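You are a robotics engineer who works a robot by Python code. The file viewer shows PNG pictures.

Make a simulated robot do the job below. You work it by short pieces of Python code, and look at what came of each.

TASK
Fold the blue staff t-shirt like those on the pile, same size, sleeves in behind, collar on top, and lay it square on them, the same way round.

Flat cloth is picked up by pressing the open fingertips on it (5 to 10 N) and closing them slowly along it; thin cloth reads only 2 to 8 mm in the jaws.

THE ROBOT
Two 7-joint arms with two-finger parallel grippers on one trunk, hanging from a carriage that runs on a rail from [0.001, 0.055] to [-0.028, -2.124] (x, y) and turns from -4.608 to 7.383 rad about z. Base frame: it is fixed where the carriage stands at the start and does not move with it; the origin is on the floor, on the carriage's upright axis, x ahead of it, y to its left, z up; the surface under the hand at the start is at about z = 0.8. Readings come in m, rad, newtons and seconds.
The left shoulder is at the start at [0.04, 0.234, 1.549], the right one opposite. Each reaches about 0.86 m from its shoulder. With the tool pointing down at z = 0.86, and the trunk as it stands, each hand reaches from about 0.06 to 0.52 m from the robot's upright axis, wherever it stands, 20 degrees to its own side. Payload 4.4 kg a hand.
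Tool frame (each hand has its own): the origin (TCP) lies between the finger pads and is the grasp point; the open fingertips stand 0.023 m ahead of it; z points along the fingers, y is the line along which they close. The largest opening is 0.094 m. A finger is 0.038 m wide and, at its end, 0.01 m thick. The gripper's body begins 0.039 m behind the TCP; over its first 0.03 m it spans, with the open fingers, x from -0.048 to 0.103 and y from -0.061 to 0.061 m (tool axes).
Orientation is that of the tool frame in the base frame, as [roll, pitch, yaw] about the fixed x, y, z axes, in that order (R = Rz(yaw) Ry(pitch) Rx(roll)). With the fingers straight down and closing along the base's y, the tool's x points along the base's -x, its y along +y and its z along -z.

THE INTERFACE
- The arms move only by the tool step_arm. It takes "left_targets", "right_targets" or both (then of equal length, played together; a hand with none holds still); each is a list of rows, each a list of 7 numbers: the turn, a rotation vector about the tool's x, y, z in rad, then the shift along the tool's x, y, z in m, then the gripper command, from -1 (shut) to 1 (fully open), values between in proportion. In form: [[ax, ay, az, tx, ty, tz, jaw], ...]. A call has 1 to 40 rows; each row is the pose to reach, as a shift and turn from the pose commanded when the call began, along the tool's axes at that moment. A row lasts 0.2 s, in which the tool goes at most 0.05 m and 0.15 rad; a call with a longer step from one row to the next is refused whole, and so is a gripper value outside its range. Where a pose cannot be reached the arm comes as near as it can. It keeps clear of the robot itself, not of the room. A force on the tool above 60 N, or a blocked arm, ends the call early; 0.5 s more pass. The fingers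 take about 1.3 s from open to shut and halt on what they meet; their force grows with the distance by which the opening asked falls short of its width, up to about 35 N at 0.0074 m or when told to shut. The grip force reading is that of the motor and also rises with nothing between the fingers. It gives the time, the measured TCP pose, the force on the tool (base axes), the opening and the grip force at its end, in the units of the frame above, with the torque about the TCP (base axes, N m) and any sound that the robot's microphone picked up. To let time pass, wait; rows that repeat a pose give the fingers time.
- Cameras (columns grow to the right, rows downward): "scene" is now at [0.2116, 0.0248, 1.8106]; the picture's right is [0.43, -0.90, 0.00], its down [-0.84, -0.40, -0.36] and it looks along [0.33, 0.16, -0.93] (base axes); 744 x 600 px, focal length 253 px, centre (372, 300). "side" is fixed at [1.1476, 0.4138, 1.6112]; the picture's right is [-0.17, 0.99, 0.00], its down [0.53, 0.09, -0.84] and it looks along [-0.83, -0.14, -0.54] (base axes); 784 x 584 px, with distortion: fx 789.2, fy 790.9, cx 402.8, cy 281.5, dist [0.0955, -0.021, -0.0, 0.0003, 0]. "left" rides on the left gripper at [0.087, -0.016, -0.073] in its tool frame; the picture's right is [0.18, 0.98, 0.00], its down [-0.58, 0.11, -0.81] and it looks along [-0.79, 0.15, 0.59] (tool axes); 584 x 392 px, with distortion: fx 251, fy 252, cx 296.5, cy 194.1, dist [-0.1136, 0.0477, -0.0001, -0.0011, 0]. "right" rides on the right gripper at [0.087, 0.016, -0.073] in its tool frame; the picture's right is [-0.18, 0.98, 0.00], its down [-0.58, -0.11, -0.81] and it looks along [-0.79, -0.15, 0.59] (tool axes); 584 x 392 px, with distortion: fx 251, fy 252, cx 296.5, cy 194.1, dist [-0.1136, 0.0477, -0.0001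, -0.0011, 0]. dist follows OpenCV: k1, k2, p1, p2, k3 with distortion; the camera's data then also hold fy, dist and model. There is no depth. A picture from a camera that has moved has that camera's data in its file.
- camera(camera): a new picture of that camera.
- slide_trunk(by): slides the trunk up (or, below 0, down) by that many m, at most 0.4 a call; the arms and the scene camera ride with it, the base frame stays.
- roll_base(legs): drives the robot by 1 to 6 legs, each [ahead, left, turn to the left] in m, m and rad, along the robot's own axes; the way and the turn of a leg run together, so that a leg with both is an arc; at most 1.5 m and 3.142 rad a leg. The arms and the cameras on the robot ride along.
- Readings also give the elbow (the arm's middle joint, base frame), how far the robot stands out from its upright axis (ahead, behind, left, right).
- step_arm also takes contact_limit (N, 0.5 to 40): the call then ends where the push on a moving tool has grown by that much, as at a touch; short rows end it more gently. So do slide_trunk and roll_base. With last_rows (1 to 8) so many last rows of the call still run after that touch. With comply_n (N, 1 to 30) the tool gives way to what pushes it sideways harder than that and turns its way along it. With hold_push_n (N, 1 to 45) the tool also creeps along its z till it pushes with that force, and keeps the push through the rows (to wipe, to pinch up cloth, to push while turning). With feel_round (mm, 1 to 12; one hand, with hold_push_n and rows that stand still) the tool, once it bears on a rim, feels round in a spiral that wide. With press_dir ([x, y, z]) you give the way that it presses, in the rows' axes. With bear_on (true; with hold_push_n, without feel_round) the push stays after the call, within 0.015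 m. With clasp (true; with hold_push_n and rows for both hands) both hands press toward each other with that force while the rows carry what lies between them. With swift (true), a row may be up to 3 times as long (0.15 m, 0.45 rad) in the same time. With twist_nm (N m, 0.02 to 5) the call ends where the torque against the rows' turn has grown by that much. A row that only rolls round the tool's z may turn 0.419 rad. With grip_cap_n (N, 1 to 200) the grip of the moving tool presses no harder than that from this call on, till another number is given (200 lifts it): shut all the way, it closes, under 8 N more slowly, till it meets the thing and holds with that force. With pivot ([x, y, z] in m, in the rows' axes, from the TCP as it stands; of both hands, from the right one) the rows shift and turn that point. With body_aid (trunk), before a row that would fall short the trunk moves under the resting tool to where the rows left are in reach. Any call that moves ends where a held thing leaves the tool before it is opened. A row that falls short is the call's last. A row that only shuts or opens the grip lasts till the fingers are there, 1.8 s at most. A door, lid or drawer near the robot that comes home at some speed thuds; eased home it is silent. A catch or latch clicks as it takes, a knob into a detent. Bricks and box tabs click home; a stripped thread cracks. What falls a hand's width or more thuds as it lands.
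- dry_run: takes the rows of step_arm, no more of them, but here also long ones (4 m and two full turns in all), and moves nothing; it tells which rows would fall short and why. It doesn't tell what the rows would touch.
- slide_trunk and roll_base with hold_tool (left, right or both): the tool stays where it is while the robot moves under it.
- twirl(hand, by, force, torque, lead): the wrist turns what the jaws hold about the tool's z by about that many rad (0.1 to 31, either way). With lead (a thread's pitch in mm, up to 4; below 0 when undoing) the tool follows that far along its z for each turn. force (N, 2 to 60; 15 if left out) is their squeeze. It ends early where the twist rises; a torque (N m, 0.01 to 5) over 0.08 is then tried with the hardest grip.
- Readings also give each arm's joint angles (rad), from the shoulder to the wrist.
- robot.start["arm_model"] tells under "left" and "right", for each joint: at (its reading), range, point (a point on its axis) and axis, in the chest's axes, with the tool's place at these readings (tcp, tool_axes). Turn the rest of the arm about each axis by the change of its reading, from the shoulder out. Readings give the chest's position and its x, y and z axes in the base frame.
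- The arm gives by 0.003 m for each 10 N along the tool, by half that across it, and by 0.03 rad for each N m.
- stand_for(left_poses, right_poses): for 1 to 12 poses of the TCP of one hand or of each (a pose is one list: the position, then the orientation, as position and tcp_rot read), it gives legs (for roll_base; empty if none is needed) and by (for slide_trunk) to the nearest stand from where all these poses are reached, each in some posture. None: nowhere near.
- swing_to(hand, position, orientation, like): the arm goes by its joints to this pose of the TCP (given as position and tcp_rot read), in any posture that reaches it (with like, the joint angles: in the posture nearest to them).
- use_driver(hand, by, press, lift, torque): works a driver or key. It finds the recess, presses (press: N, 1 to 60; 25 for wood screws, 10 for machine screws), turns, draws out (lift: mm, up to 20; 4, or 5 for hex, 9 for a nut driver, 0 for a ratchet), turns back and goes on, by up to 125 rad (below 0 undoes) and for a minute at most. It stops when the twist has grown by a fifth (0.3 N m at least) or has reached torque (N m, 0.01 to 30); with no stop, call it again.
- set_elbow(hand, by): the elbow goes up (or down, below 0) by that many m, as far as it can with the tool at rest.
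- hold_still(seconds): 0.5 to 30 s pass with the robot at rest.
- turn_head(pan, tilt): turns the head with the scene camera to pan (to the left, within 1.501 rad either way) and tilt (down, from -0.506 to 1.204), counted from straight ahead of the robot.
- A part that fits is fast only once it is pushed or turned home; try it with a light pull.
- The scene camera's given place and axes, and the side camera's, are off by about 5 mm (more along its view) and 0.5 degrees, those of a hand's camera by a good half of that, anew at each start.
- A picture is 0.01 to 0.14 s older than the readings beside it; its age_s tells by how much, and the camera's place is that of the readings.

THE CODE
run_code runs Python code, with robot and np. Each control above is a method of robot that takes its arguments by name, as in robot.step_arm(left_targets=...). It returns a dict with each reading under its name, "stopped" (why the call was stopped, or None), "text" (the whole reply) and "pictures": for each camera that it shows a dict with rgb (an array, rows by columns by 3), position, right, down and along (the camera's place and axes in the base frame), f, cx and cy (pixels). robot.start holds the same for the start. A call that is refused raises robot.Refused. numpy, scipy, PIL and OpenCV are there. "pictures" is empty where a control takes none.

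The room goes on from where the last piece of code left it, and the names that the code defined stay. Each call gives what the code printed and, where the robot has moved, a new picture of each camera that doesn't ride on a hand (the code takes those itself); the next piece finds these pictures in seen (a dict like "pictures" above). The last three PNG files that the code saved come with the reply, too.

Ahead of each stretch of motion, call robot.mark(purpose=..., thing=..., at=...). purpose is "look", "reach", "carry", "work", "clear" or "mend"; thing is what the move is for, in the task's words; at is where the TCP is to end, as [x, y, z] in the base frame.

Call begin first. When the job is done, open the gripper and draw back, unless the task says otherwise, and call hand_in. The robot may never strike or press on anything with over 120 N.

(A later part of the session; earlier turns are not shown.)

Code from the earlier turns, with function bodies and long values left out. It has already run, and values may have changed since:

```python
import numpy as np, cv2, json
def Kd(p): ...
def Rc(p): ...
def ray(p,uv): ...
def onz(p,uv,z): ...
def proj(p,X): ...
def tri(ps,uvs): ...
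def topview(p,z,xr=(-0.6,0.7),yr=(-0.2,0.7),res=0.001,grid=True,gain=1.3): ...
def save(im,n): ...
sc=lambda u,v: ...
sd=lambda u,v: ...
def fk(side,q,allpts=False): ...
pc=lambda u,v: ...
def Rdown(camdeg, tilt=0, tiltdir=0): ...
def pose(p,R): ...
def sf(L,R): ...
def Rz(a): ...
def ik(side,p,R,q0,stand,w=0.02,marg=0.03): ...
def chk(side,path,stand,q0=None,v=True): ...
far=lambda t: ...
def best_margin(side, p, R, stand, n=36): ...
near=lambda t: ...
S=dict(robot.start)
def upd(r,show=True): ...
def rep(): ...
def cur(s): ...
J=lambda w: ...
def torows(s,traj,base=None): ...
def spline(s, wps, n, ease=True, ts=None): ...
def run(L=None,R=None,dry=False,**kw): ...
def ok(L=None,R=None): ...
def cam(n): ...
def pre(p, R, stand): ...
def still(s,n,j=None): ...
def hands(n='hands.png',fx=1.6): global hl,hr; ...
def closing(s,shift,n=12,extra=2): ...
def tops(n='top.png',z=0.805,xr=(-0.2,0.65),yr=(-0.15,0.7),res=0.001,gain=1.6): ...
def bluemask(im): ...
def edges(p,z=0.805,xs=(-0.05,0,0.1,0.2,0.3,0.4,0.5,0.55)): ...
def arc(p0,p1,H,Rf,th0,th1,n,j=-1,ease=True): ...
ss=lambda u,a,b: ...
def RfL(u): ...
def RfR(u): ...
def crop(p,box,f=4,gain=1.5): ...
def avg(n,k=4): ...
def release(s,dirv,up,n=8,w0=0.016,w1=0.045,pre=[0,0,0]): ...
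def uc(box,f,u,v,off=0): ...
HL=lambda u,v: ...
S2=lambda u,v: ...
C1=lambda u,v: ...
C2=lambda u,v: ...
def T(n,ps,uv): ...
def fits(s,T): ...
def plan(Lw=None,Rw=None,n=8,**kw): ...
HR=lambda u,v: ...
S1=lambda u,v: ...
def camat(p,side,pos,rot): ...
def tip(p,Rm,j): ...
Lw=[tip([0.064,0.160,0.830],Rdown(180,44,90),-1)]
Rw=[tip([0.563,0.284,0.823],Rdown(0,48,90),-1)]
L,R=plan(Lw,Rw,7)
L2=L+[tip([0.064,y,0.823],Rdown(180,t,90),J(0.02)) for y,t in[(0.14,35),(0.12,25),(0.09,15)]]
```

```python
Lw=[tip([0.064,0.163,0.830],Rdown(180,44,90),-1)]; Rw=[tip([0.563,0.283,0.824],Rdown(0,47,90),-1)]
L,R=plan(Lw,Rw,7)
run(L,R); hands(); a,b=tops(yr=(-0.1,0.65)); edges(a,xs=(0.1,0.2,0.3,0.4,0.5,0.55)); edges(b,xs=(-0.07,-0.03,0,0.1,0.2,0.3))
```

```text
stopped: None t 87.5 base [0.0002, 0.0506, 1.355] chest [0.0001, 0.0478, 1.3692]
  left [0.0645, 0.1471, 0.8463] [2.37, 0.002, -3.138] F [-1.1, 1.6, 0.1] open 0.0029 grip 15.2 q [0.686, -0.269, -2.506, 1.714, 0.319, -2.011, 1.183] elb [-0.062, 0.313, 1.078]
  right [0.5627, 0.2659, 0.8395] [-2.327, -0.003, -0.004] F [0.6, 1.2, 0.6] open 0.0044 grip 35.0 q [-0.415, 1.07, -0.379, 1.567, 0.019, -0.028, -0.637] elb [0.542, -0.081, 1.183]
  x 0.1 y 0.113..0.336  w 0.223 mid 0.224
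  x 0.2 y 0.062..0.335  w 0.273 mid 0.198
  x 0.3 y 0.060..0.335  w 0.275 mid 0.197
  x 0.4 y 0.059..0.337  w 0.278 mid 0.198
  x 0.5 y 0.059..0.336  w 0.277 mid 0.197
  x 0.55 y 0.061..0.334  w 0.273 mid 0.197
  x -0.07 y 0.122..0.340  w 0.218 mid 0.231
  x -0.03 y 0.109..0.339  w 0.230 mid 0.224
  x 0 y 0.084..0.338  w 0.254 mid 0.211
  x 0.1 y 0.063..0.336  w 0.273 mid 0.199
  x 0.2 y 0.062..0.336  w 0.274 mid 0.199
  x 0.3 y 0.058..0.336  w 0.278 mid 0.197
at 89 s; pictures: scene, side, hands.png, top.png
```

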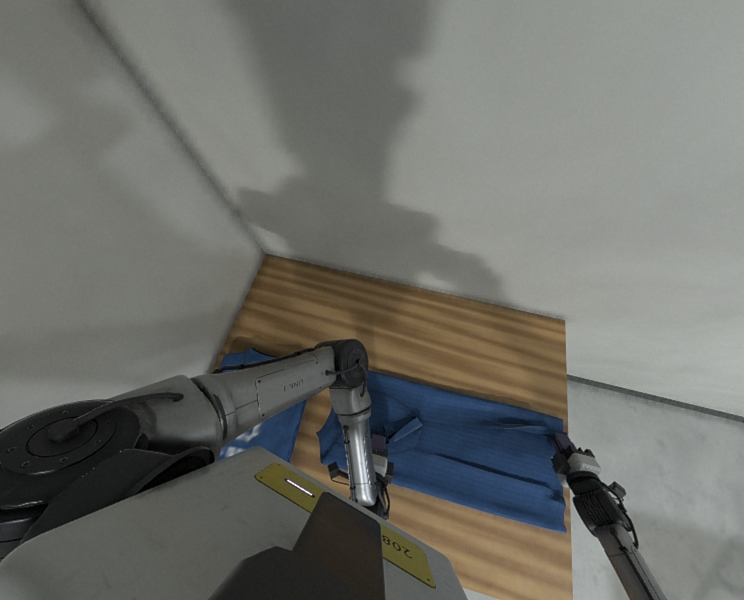

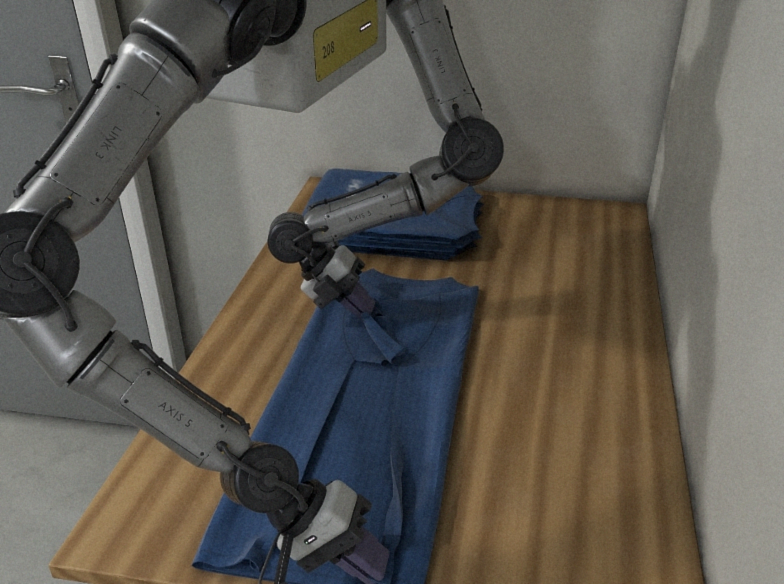

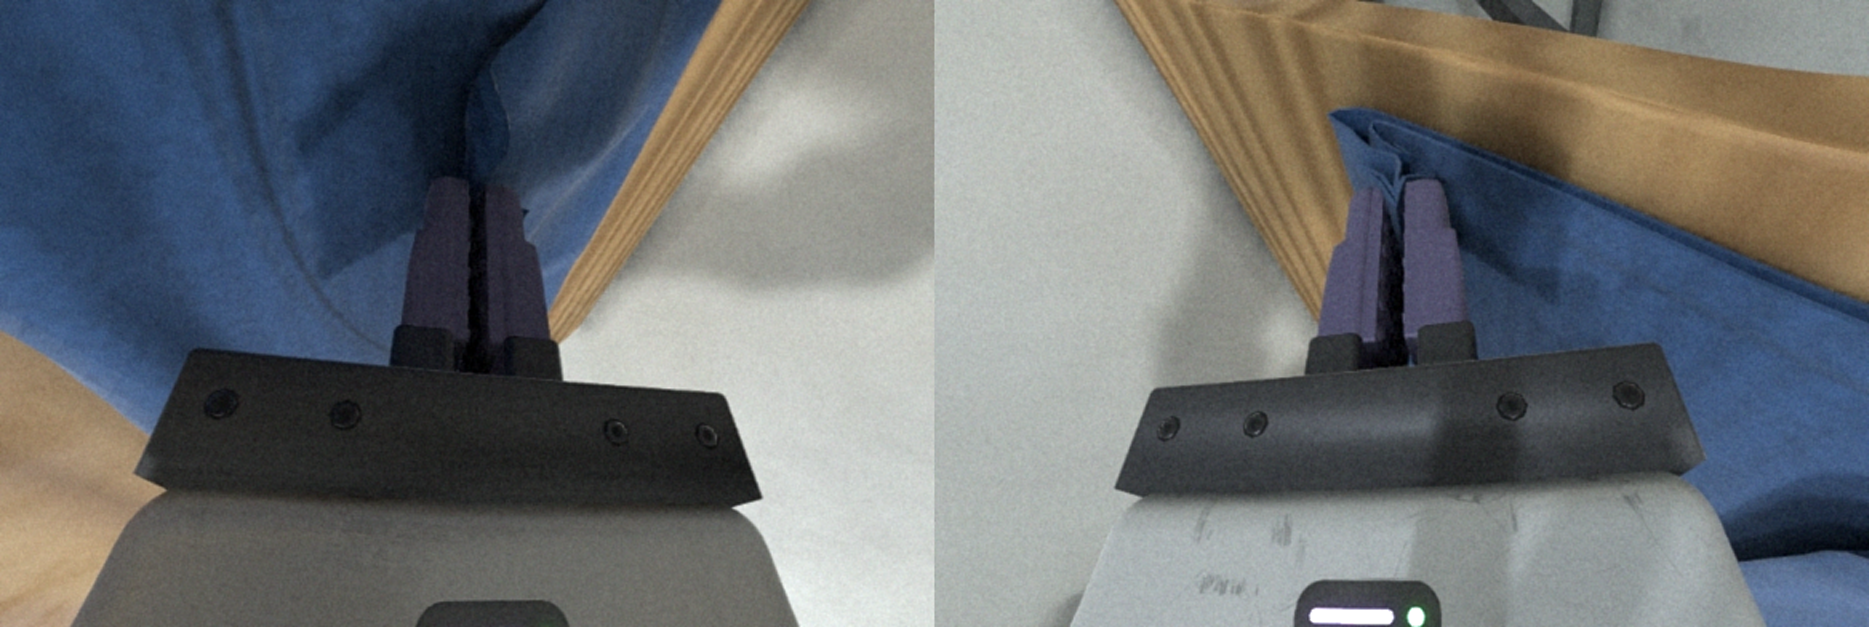

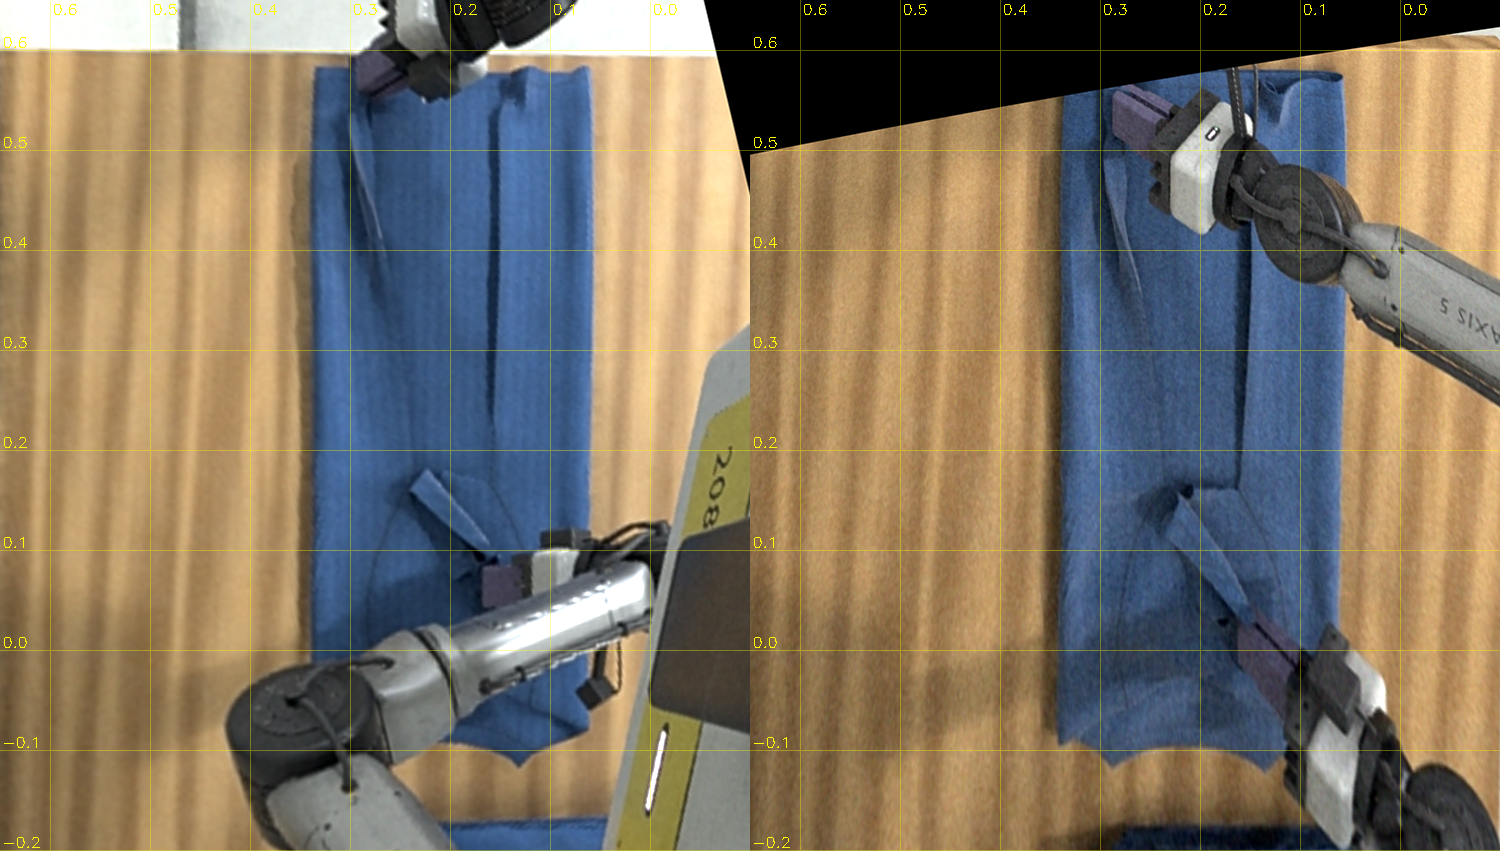

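```python
robot.mark(purpose='clear',thing='far flap of the blue t-shirt',at=[0.064,0.175,0.853])
L,R=plan([tip([0.064,0.162,0.832],Rdown(180,36,90),J(0.016)),tip([0.064,0.166,0.834],Rdown(180,14,90),J(0.036)),tip([0.064,0.176,0.833],Rdown(180,8,-90),J(0.052))],
 [tip([0.563,0.282,0.826],Rdown(0,38,90),J(0.016)),tip([0.562,0.286,0.829],Rdown(0,15,90),J(0.036)),tip([0.560,0.295,0.829],Rdown(0,6,-90),J(0.052))],11)
L=[(cur('left')[0],cur('left')[1],J(0.012))]+[(p,r,max(j,J(0.012))) for p,r,j in L]
R=[(cur('right')[0],cur('right')[1],J(0.012))]+[(p,r,max(j,J(0.012))) for p,r,j in R]
if ok(L,R):
    run(L,R); hands(); a,b=tops(yr=(-0.1,0.65))
```

```text
dry: every row is in reach
stopped: None t 96.8 base [0.0002, 0.0506, 1.355] chest [0.0003, 0.0477, 1.3688]
  left [0.0645, 0.179, 0.8558] [-3.002, 0.002, -3.142] F [0.1, 0.0, -0.6] open 0.052 grip 0.1 q [0.805, 0.133, -2.073, 1.908, 0.747, -1.304, 0.691] elb [-0.187, 0.395, 1.098]
  right [0.5603, 0.2975, 0.8523] [3.04, 0.002, 0.0] F [0.6, 0.6, 0.1] open 0.052 grip 0.0 q [0.604, 1.168, -1.349, 1.508, 1.223, -0.984, -1.37] elb [0.585, 0.069, 1.228]
at 97 s; pictures: scene, side, hands.png, top.png
```

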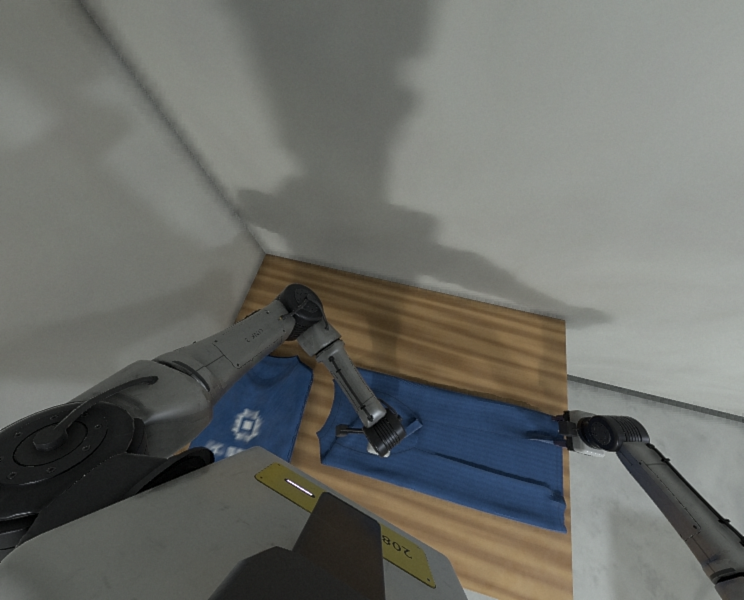

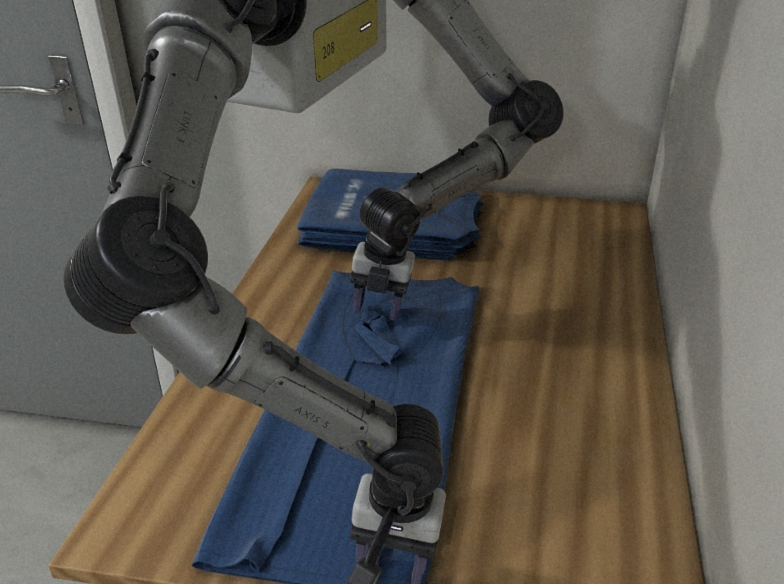

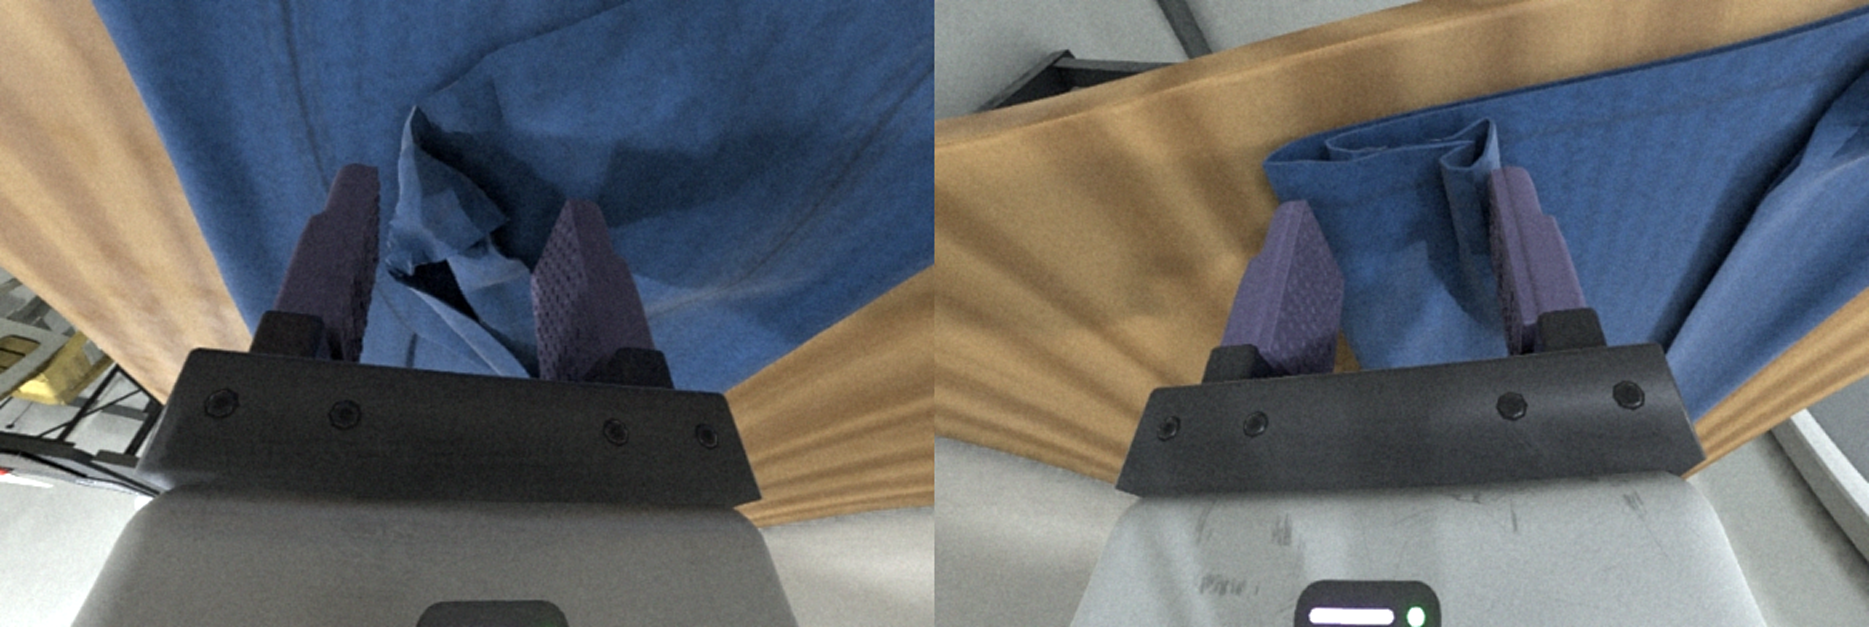

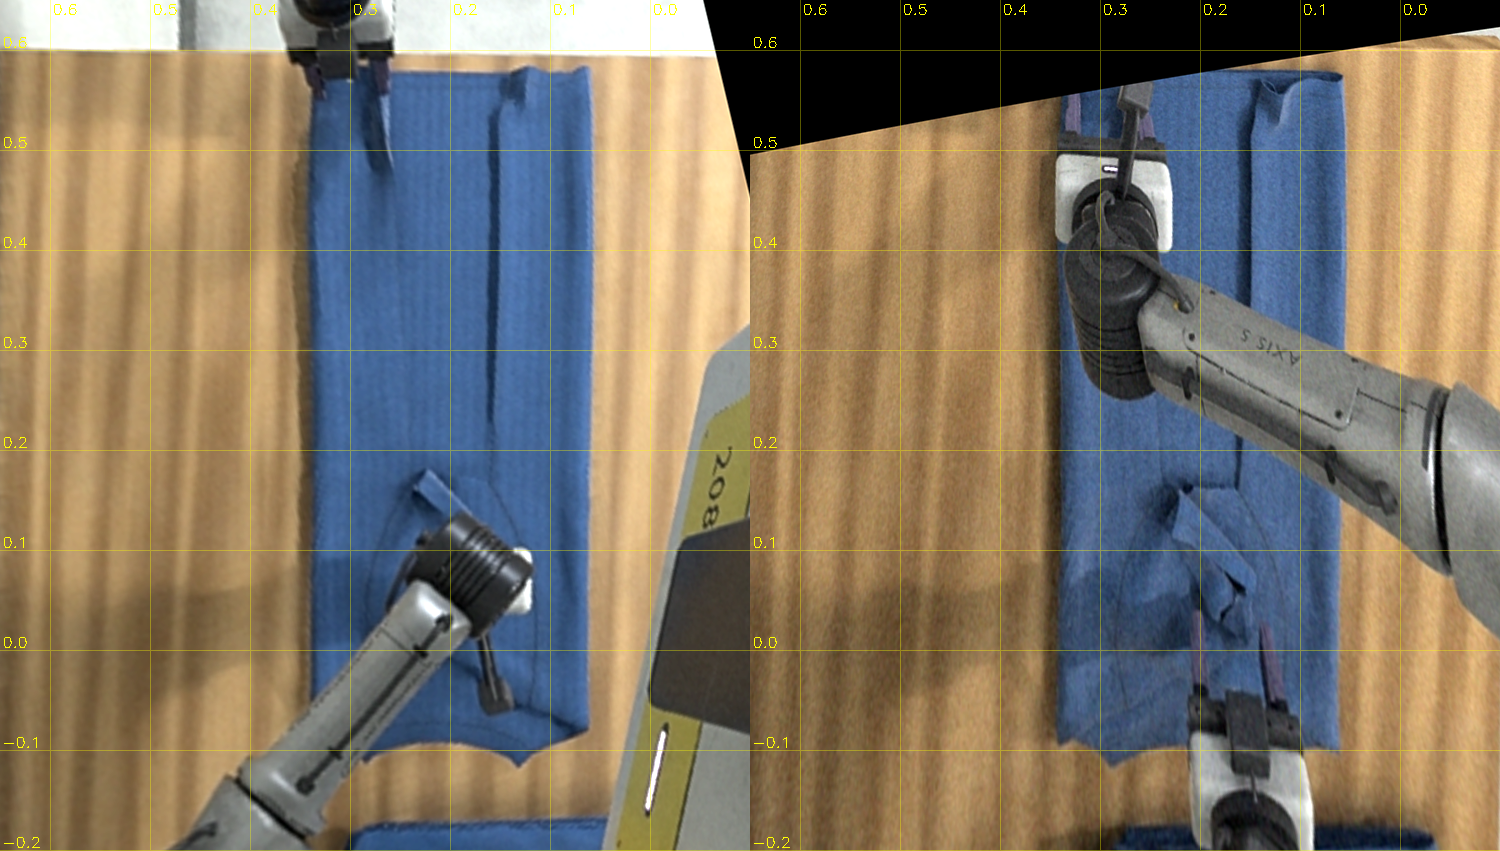

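```python
robot.mark(purpose='work',thing='far sleeve and flap of the blue t-shirt (smoothing)',at=[0.062,0.07,0.85])
L,R=plan([tip([0.066,0.15,0.826],Rdown(180,13,-90),J(0.052)),tip([0.065,0.11,0.8255],Rdown(180,15,-90),J(0.052)),tip([0.062,0.062,0.828],Rdown(180,15,-90),J(0.052))],
 [tip([0.559,0.268,0.821],Rdown(0,8,-90),J(0.052)),tip([0.558,0.235,0.818],Rdown(0,8,-90),J(0.052)),tip([0.558,0.198,0.819],Rdown(0,8,-90),J(0.052))],12)
if ok(L,R):
    run(L,R); hands(); a,b=tops(yr=(-0.1,0.65)); edges(a,xs=(0.1,0.2,0.3,0.4,0.5,0.55))
```

```text
dry: every row is in reach
stopped: None t 99.8 base [0.0002, 0.0506, 1.355] chest [0.0002, 0.0477, 1.3695]
  left [0.061, 0.0672, 0.8502] [-2.88, -0.002, -3.142] F [0.8, 2.2, -0.7] open 0.052 grip 0.0 q [0.623, 0.051, -2.129, 1.899, 0.679, -1.319, 0.794] elb [-0.169, 0.336, 1.055]
  right [0.5573, 0.2004, 0.8411] [3.007, -0.005, 0.0] F [-0.7, -0.1, -0.3] open 0.052 grip 0.0 q [0.454, 1.304, -1.395, 1.656, 1.143, -0.846, -1.278] elb [0.596, 0.021, 1.257]
  x 0.1 y 0.114..0.336  w 0.222 mid 0.225
  x 0.2 y 0.062..0.335  w 0.273 mid 0.198
  x 0.3 y 0.060..0.335  w 0.275 mid 0.197
  x 0.4 y 0.059..0.335  w 0.276 mid 0.197
  x 0.5 y 0.060..0.334  w 0.274 mid 0.197
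  x 0.55 y 0.060..0.329  w 0.269 mid 0.194
at 100 s; pictures: scene, side, hands.png, top.png
```

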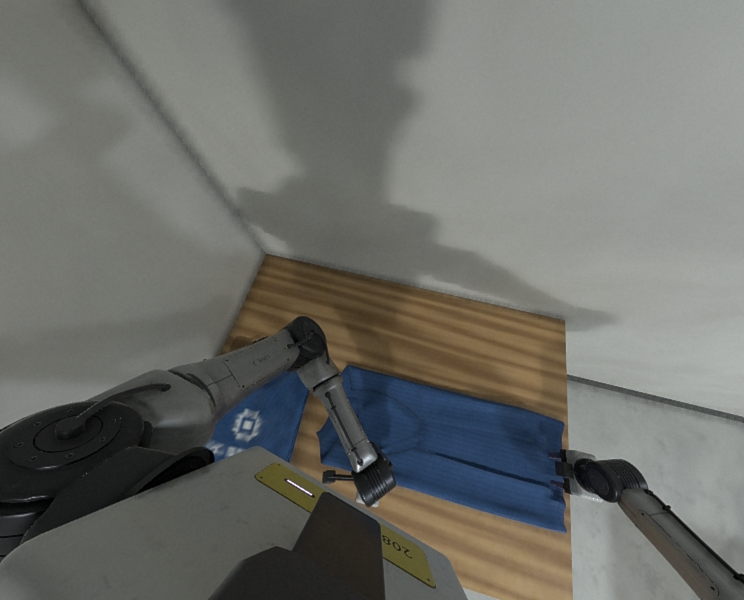

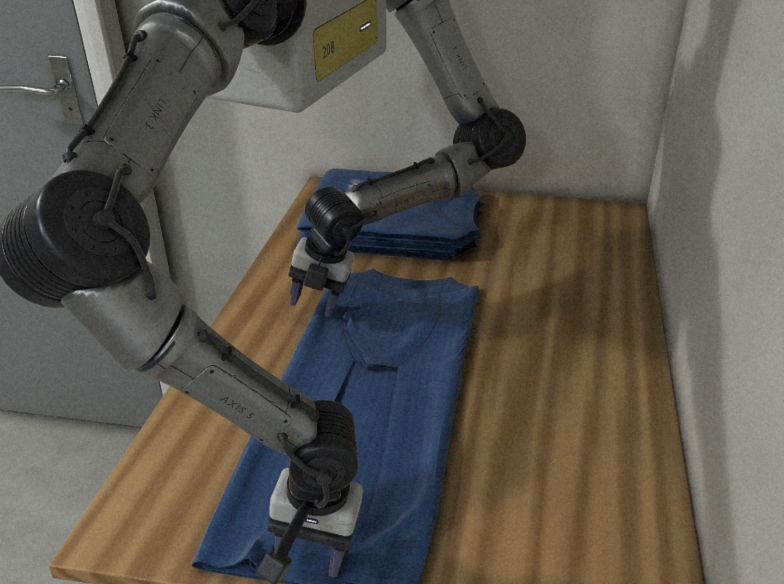

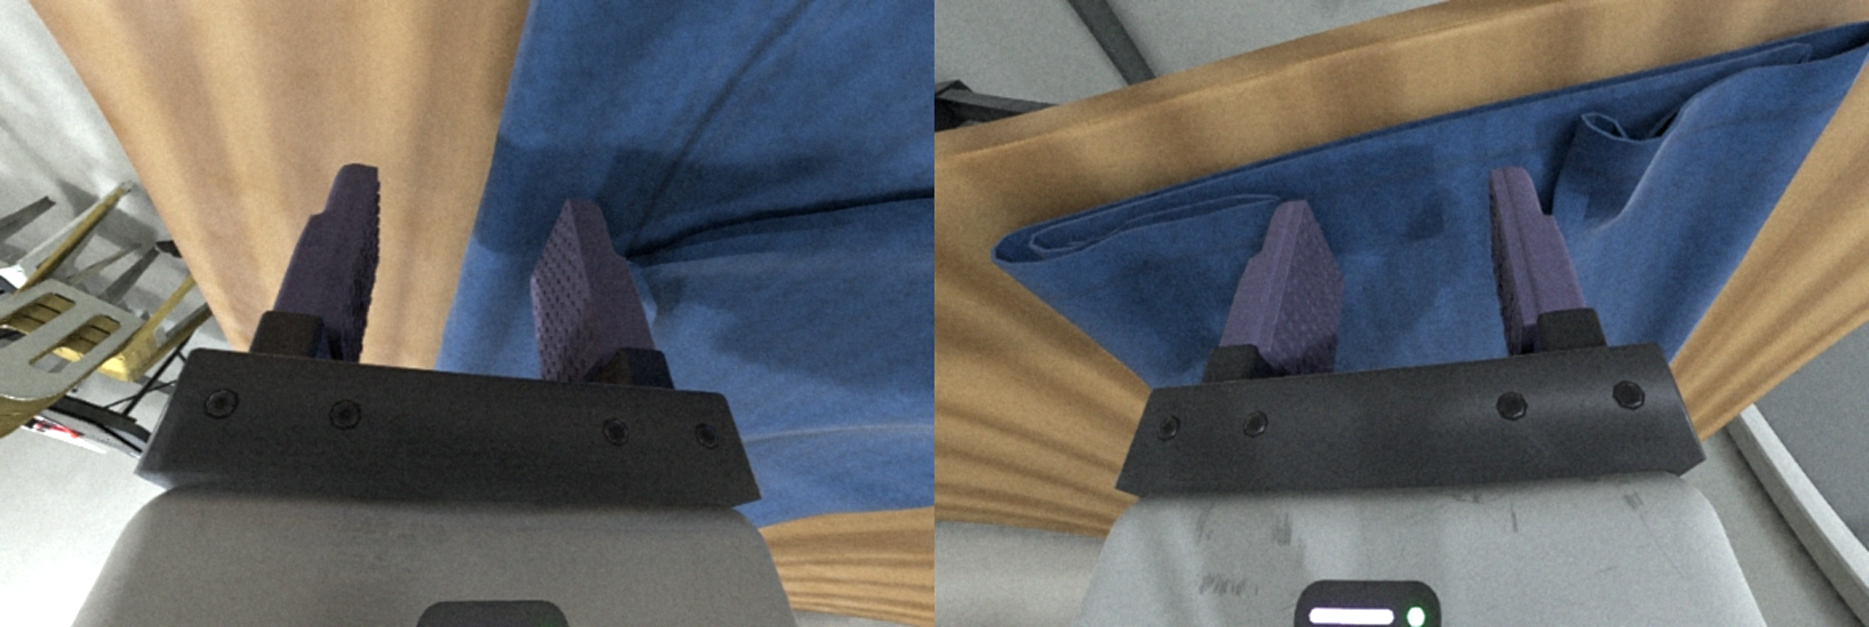

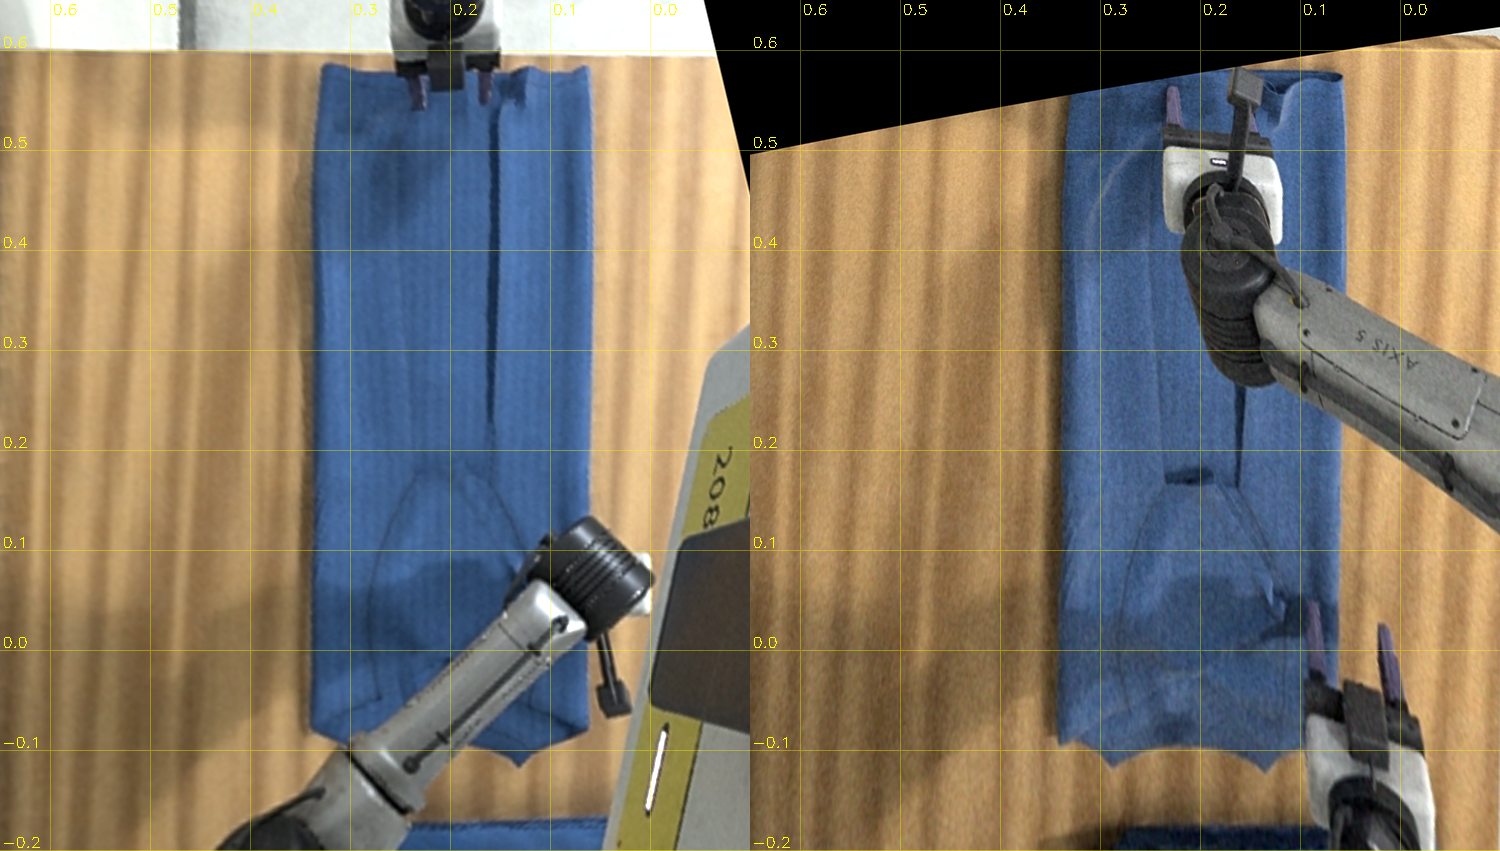

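```python
def halfpath(y,cz,tend):
    return [tip([0.545,y,0.806],Rdown(cz),-1)[:2],tip([0.42,y,0.92],Rdown(cz,10,0),-1)[:2],tip([0.26,y,1.0],Rdown(cz,35,0),-1)[:2],tip([0.12,y,0.93],Rdown(cz,35,0),-1)[:2],tip([-0.02,y,0.84],Rdown(cz,tend,0),-1)[:2],tip([-0.115,y,0.835],Rdown(cz,10,180),-1)[:2],tip([0.235,y,0.81],Rdown(-90,12,180),-1)[:2]]
for st in[(0.05,0,1.33),(0.05,8,1.33),(0.05,8,1.36),(0.05,15,1.33),(0.05,15,1.30),(0.05,22,1.30)]:
    print(st)
    for s,y,c in(('left',0.292,90),('left',0.292,-90),('right',0.103,-90)):
        print('  ',s,c,[round(float(best_margin(s,p,r,st)[0]),2) for p,r in halfpath(y,c,25)])
st=(0.05,10,1.34)
for s,y,c in(('left',0.292,90),('left',0.292,-90),('right',0.103,-90)):
    for p,r in halfpath(y,c,25): print(s,c,p.round(2),best_margin(s,p,r,st)[1].round(2))
```

```text
(0.05, 0, 1.33)
   left 90 [0.89, 0.45, -0.21, -0.09, 0.23, 0.18, 0.44]
   left -90 [0.76, 0.45, -0.21, -0.09, 0.23, 0.18, 0.44]
   right -90 [0.25, 0.57, 0.24, 0.33, 0.51, 0.38, 0.57]
(0.05, 8, 1.33)
   left 90 [0.62, 0.55, -0.15, -0.1, 0.19, 0.15, 0.45]
   left -90 [0.62, 0.48, -0.15, -0.1, 0.19, 0.15, 0.45]
   right -90 [0.52, 0.66, 0.2, 0.32, 0.5, 0.39, 0.65]
(0.05, 8, 1.36)
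   left 90 [0.45, 0.61, -0.08, -0.0, 0.29, 0.24, 0.5]
   left -90 [0.45, 0.54, -0.08, -0.0, 0.29, 0.24, 0.5]
   right -90 [0.36, 0.68, 0.26, 0.39, 0.52, 0.45, 0.66]
(0.05, 15, 1.33)
   left 90 [0.37, 0.65, -0.09, -0.09, 0.17, 0.13, 0.49]
   left -90 [0.37, 0.51, -0.09, -0.09, 0.17, 0.13, 0.49]
   right -90 [0.7, 0.6, 0.15, 0.32, 0.47, 0.4, 0.64]
(0.05, 15, 1.3)
   left 90 [0.52, 0.6, -0.15, -0.18, 0.07, 0.03, 0.44]
   left -90 [0.52, 0.47, -0.15, -0.18, 0.07, 0.03, 0.44]
   right -90 [0.74, 0.54, 0.1, 0.25, 0.41, 0.34, 0.56]
(0.05, 22, 1.3)
   left 90 [0.26, 0.7, -0.08, -0.16, 0.06, 0.02, 0.45]
   left -90 [0.26, 0.52, -0.08, -0.16, 0.06, 0.02, 0.45]
   right -90 [0.83, 0.46, 0.06, 0.24, 0.41, 0.34, 0.5]
left 90 [0.55 0.29 0.83] [ 0.62  0.11 -0.58  0.98  0.4  -1.48 -1.34]
left 90 [0.42 0.29 0.94] [ 0.92  0.73 -1.44  1.91  0.86 -1.35 -0.53]
left 90 [0.25 0.29 1.02] [-0.43 -0.49  0.14  2.62 -0.03 -1.57 -2.21]
left 90 [0.11 0.29 0.95] [-0.99 -0.46  0.26  2.58  0.41 -1.07 -2.39]
left 90 [-0.03  0.29  0.86] [-0.89  0.96 -0.84  2.3  -0.73 -0.97 -0.22]
left 90 [-0.11  0.29  0.86] [-0.95  0.91 -0.72  2.34 -0.05 -1.25 -0.63]
left 90 [0.24 0.29 0.83] [ 0.39  0.76 -1.22  1.96  0.8  -1.51  2.51]
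left -90 [0.55 0.29 0.83] [ 0.62  0.11 -0.58  0.98  0.4  -1.48  1.8 ]
left -90 [0.42 0.29 0.94] [ 0.67  0.67 -1.11  1.91  0.75 -1.51  2.46]
left -90 [0.25 0.29 1.02] [-0.43 -0.49  0.14  2.62 -0.03 -1.57  0.93]
left -90 [0.11 0.29 0.95] [-0.99 -0.46  0.26  2.58  0.41 -1.07  0.75]
left -90 [-0.03  0.29  0.86] [ 0.32  0.96 -2.29  2.3  -0.71 -1.48 -2.77]
left -90 [-0.11  0.29  0.86] [-0.95  0.91 -0.72  2.34 -0.05 -1.25  2.51]
left -90 [0.24 0.29 0.83] [ 0.39  0.76 -1.22  1.96  0.8  -1.51  2.51]
right -90 [0.55 0.1  0.83] [ 1.13  0.14 -1.92  1.01  1.37 -1.01 -0.39]
right -90 [0.42 0.1  0.94] [ 1.22  0.32 -1.87  1.83  0.95 -1.33  0.27]
right -90 [0.25 0.1  1.02] [ 1.5  -0.18 -2.23  2.31  0.85 -1.74  1.25]
right -90 [0.11 0.1  0.95] [-0.52  0.06 -1.21  2.17 -1.05 -1.61 -0.49]
right -90 [-0.03  0.1   0.86] [-0.64  0.11 -1.29  1.87 -1.02 -1.5  -0.14]
right -90 [-0.11  0.1   0.86] [-0.74  0.07 -1.18  1.91 -0.48 -1.58 -0.3 ]
right -90 [0.24 0.1  0.83] [ 0.78  0.29 -1.78  1.8   0.92 -1.33  0.24]
at 100 s; pictures: none, as the robot has not moved
```

```python
for st in[(-0.03,14,1.32),(-0.03,14,1.42)]:
    print(st)
    for s,y,c in(('left',0.292,90),('right',0.103,-90)):
        print('  ',s,c,[round(float(best_margin(s,p,r,st)[0]),2) for p,r in halfpath(y,c,25)])
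st2=(-0.03,14,1.32)
pl,Rl=pre([0.33,0.25,0.89],Rdown(90),st2); print(pl)
L,R=plan([([0.05,0.11,0.915],Rdown(175,5,-90),J(0.05)),(pl,Rl,J(0.046))],[([0.555,0.18,0.905],Rdown(-30),J(0.05)),([0.545,0.103,0.935],Rdown(-90),J(0.046))],14,ts=[0.4,1])
if ok(L,R):
    robot.mark(purpose='reach',thing='hem of the blue t-shirt',at=[0.545,0.103,0.83])
    run(L,R)
```

```text
(-0.03, 14, 1.32)
   left 90 [0.39, 0.65, -0.07, -0.07, 0.14, 0.13, 0.57]
   right -90 [0.38, 0.6, 0.18, 0.26, 0.31, 0.28, 0.55]
(-0.03, 14, 1.42)
   left 90 [-0.16, 0.87, 0.16, 0.23, 0.5, 0.46, 0.74]
   right -90 [-0.17, 0.58, 0.28, 0.35, 0.31, 0.33, 0.5]
[-0.10395482  0.47097516  0.9395    ]
dry: every row is in reach
stopped: None t 104.1 base [0.0002, 0.0506, 1.355] chest [0.0002, 0.0477, 1.3696]
  left [-0.1037, 0.472, 0.9386] [-3.136, 0.0, 2.679] F [0.5, 0.6, 0.5] open 0.046 grip 0.1 q [1.388, 0.675, -2.19, 1.951, 1.103, -0.974, -0.351] elb [-0.366, 0.475, 1.2959]
  right [0.5459, 0.1042, 0.9354] [3.14, -0.002, -1.576] F [-0.2, 0.7, -0.2] open 0.046 grip 0.0 q [0.323, 1.688, -1.454, 2.058, 0.927, -0.564, 0.532] elb [0.605, -0.044, 1.383]
at 104 s; pictures: scene, side
```

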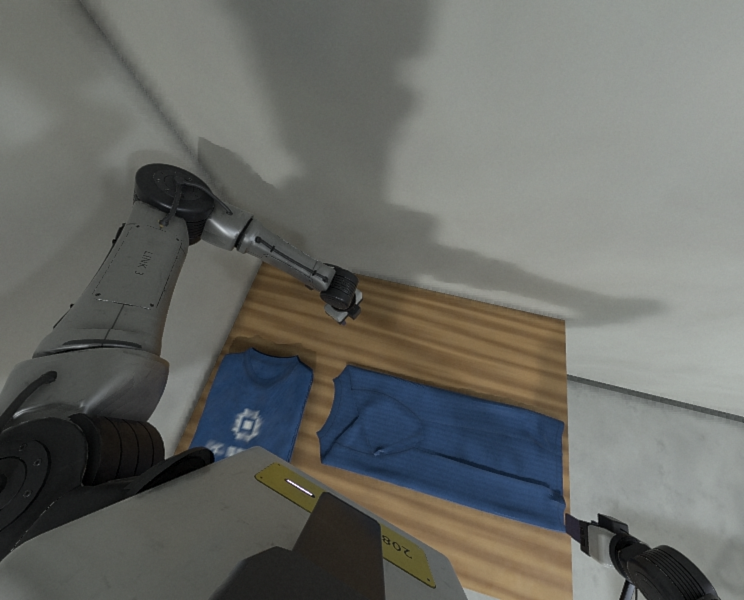

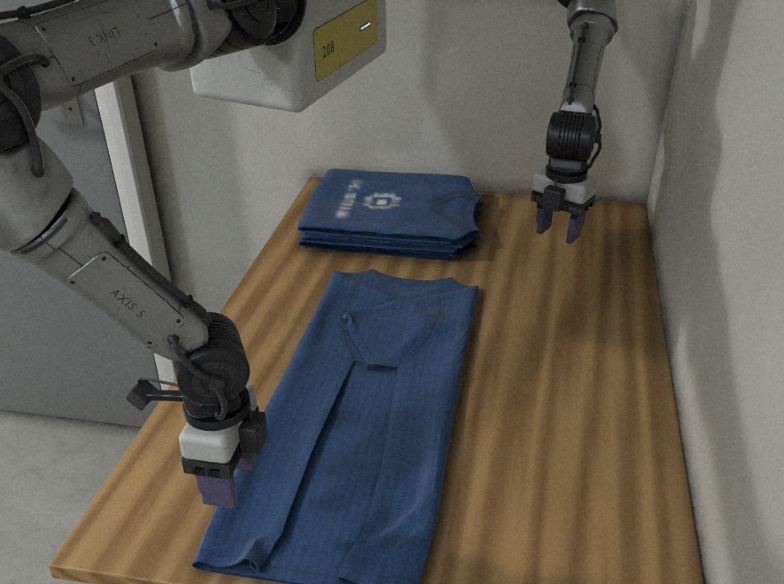

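```python
strip={k:v for k,v in seen.items()}
def railleg(dy):
    h=S['robot x, y, heading'][2]; v=Rz(h).T@np.array([0.0133*dy,dy,0]); return [float(v[0]),float(v[1]),0.0]
upd(robot.roll_base(legs=[railleg(-0.08),[0,0,float(np.radians(14)-S['robot x, y, heading'][2])]],hold_tool='right'))
if S['stopped'] is None:
    upd(robot.slide_trunk(by=float(1.325-S['chest position'][2])),False)
    L,R=plan([([0.545,0.29,0.885],Rdown(90),J(0.046))],[([0.545,0.10,0.885],Rdown(-90),J(0.046))],9)
    if ok(L,R):
        run(L,R); hands(); a,b=tops(yr=(-0.1,0.65))
```

```text
stopped: None t 115.3 base [-0.0018, -0.0346, 0.244] chest [-0.0002, -0.0327, 1.369]
  left [0.3344, 0.2483, 0.9388] [-3.136, 0.0, 1.567] F [0.4, 0.4, 0.8] open 0.046 grip 0.0 q [1.389, 0.675, -2.19, 1.953, 1.103, -0.976, -0.349] elb [0.221, 0.485, 1.296]
  right [0.5466, 0.1027, 0.9354] [3.138, -0.002, -1.572] F [0.4, -0.6, 0.6] open 0.046 grip 0.1 q [1.0, 0.108, -1.389, 1.068, 1.023, -1.396, -0.37] elb [0.407, -0.183, 1.171]
dry: every row is in reach
stopped: None t 118.7 base [-0.0018, -0.0346, 0.244] chest [-0.0004, -0.0327, 1.3254]
  left [0.5442, 0.2899, 0.8847] [-3.136, 0.002, 1.567] F [-0.5, 0.2, -0.7] open 0.046 grip 0.0 q [1.319, 0.37, -2.011, 1.073, 1.614, -0.998, -1.077] elb [0.29, 0.394, 1.223]
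  right [0.5445, 0.0998, 0.8847] [3.138, -0.002, -1.572] F [0.8, -1.0, 0.4] open 0.046 grip 0.1 q [0.99, 0.113, -1.393, 1.068, 1.016, -1.386, -0.37] elb [0.406, -0.185, 1.124]
at 119 s; pictures: scene, side, hands.png, top.png
```

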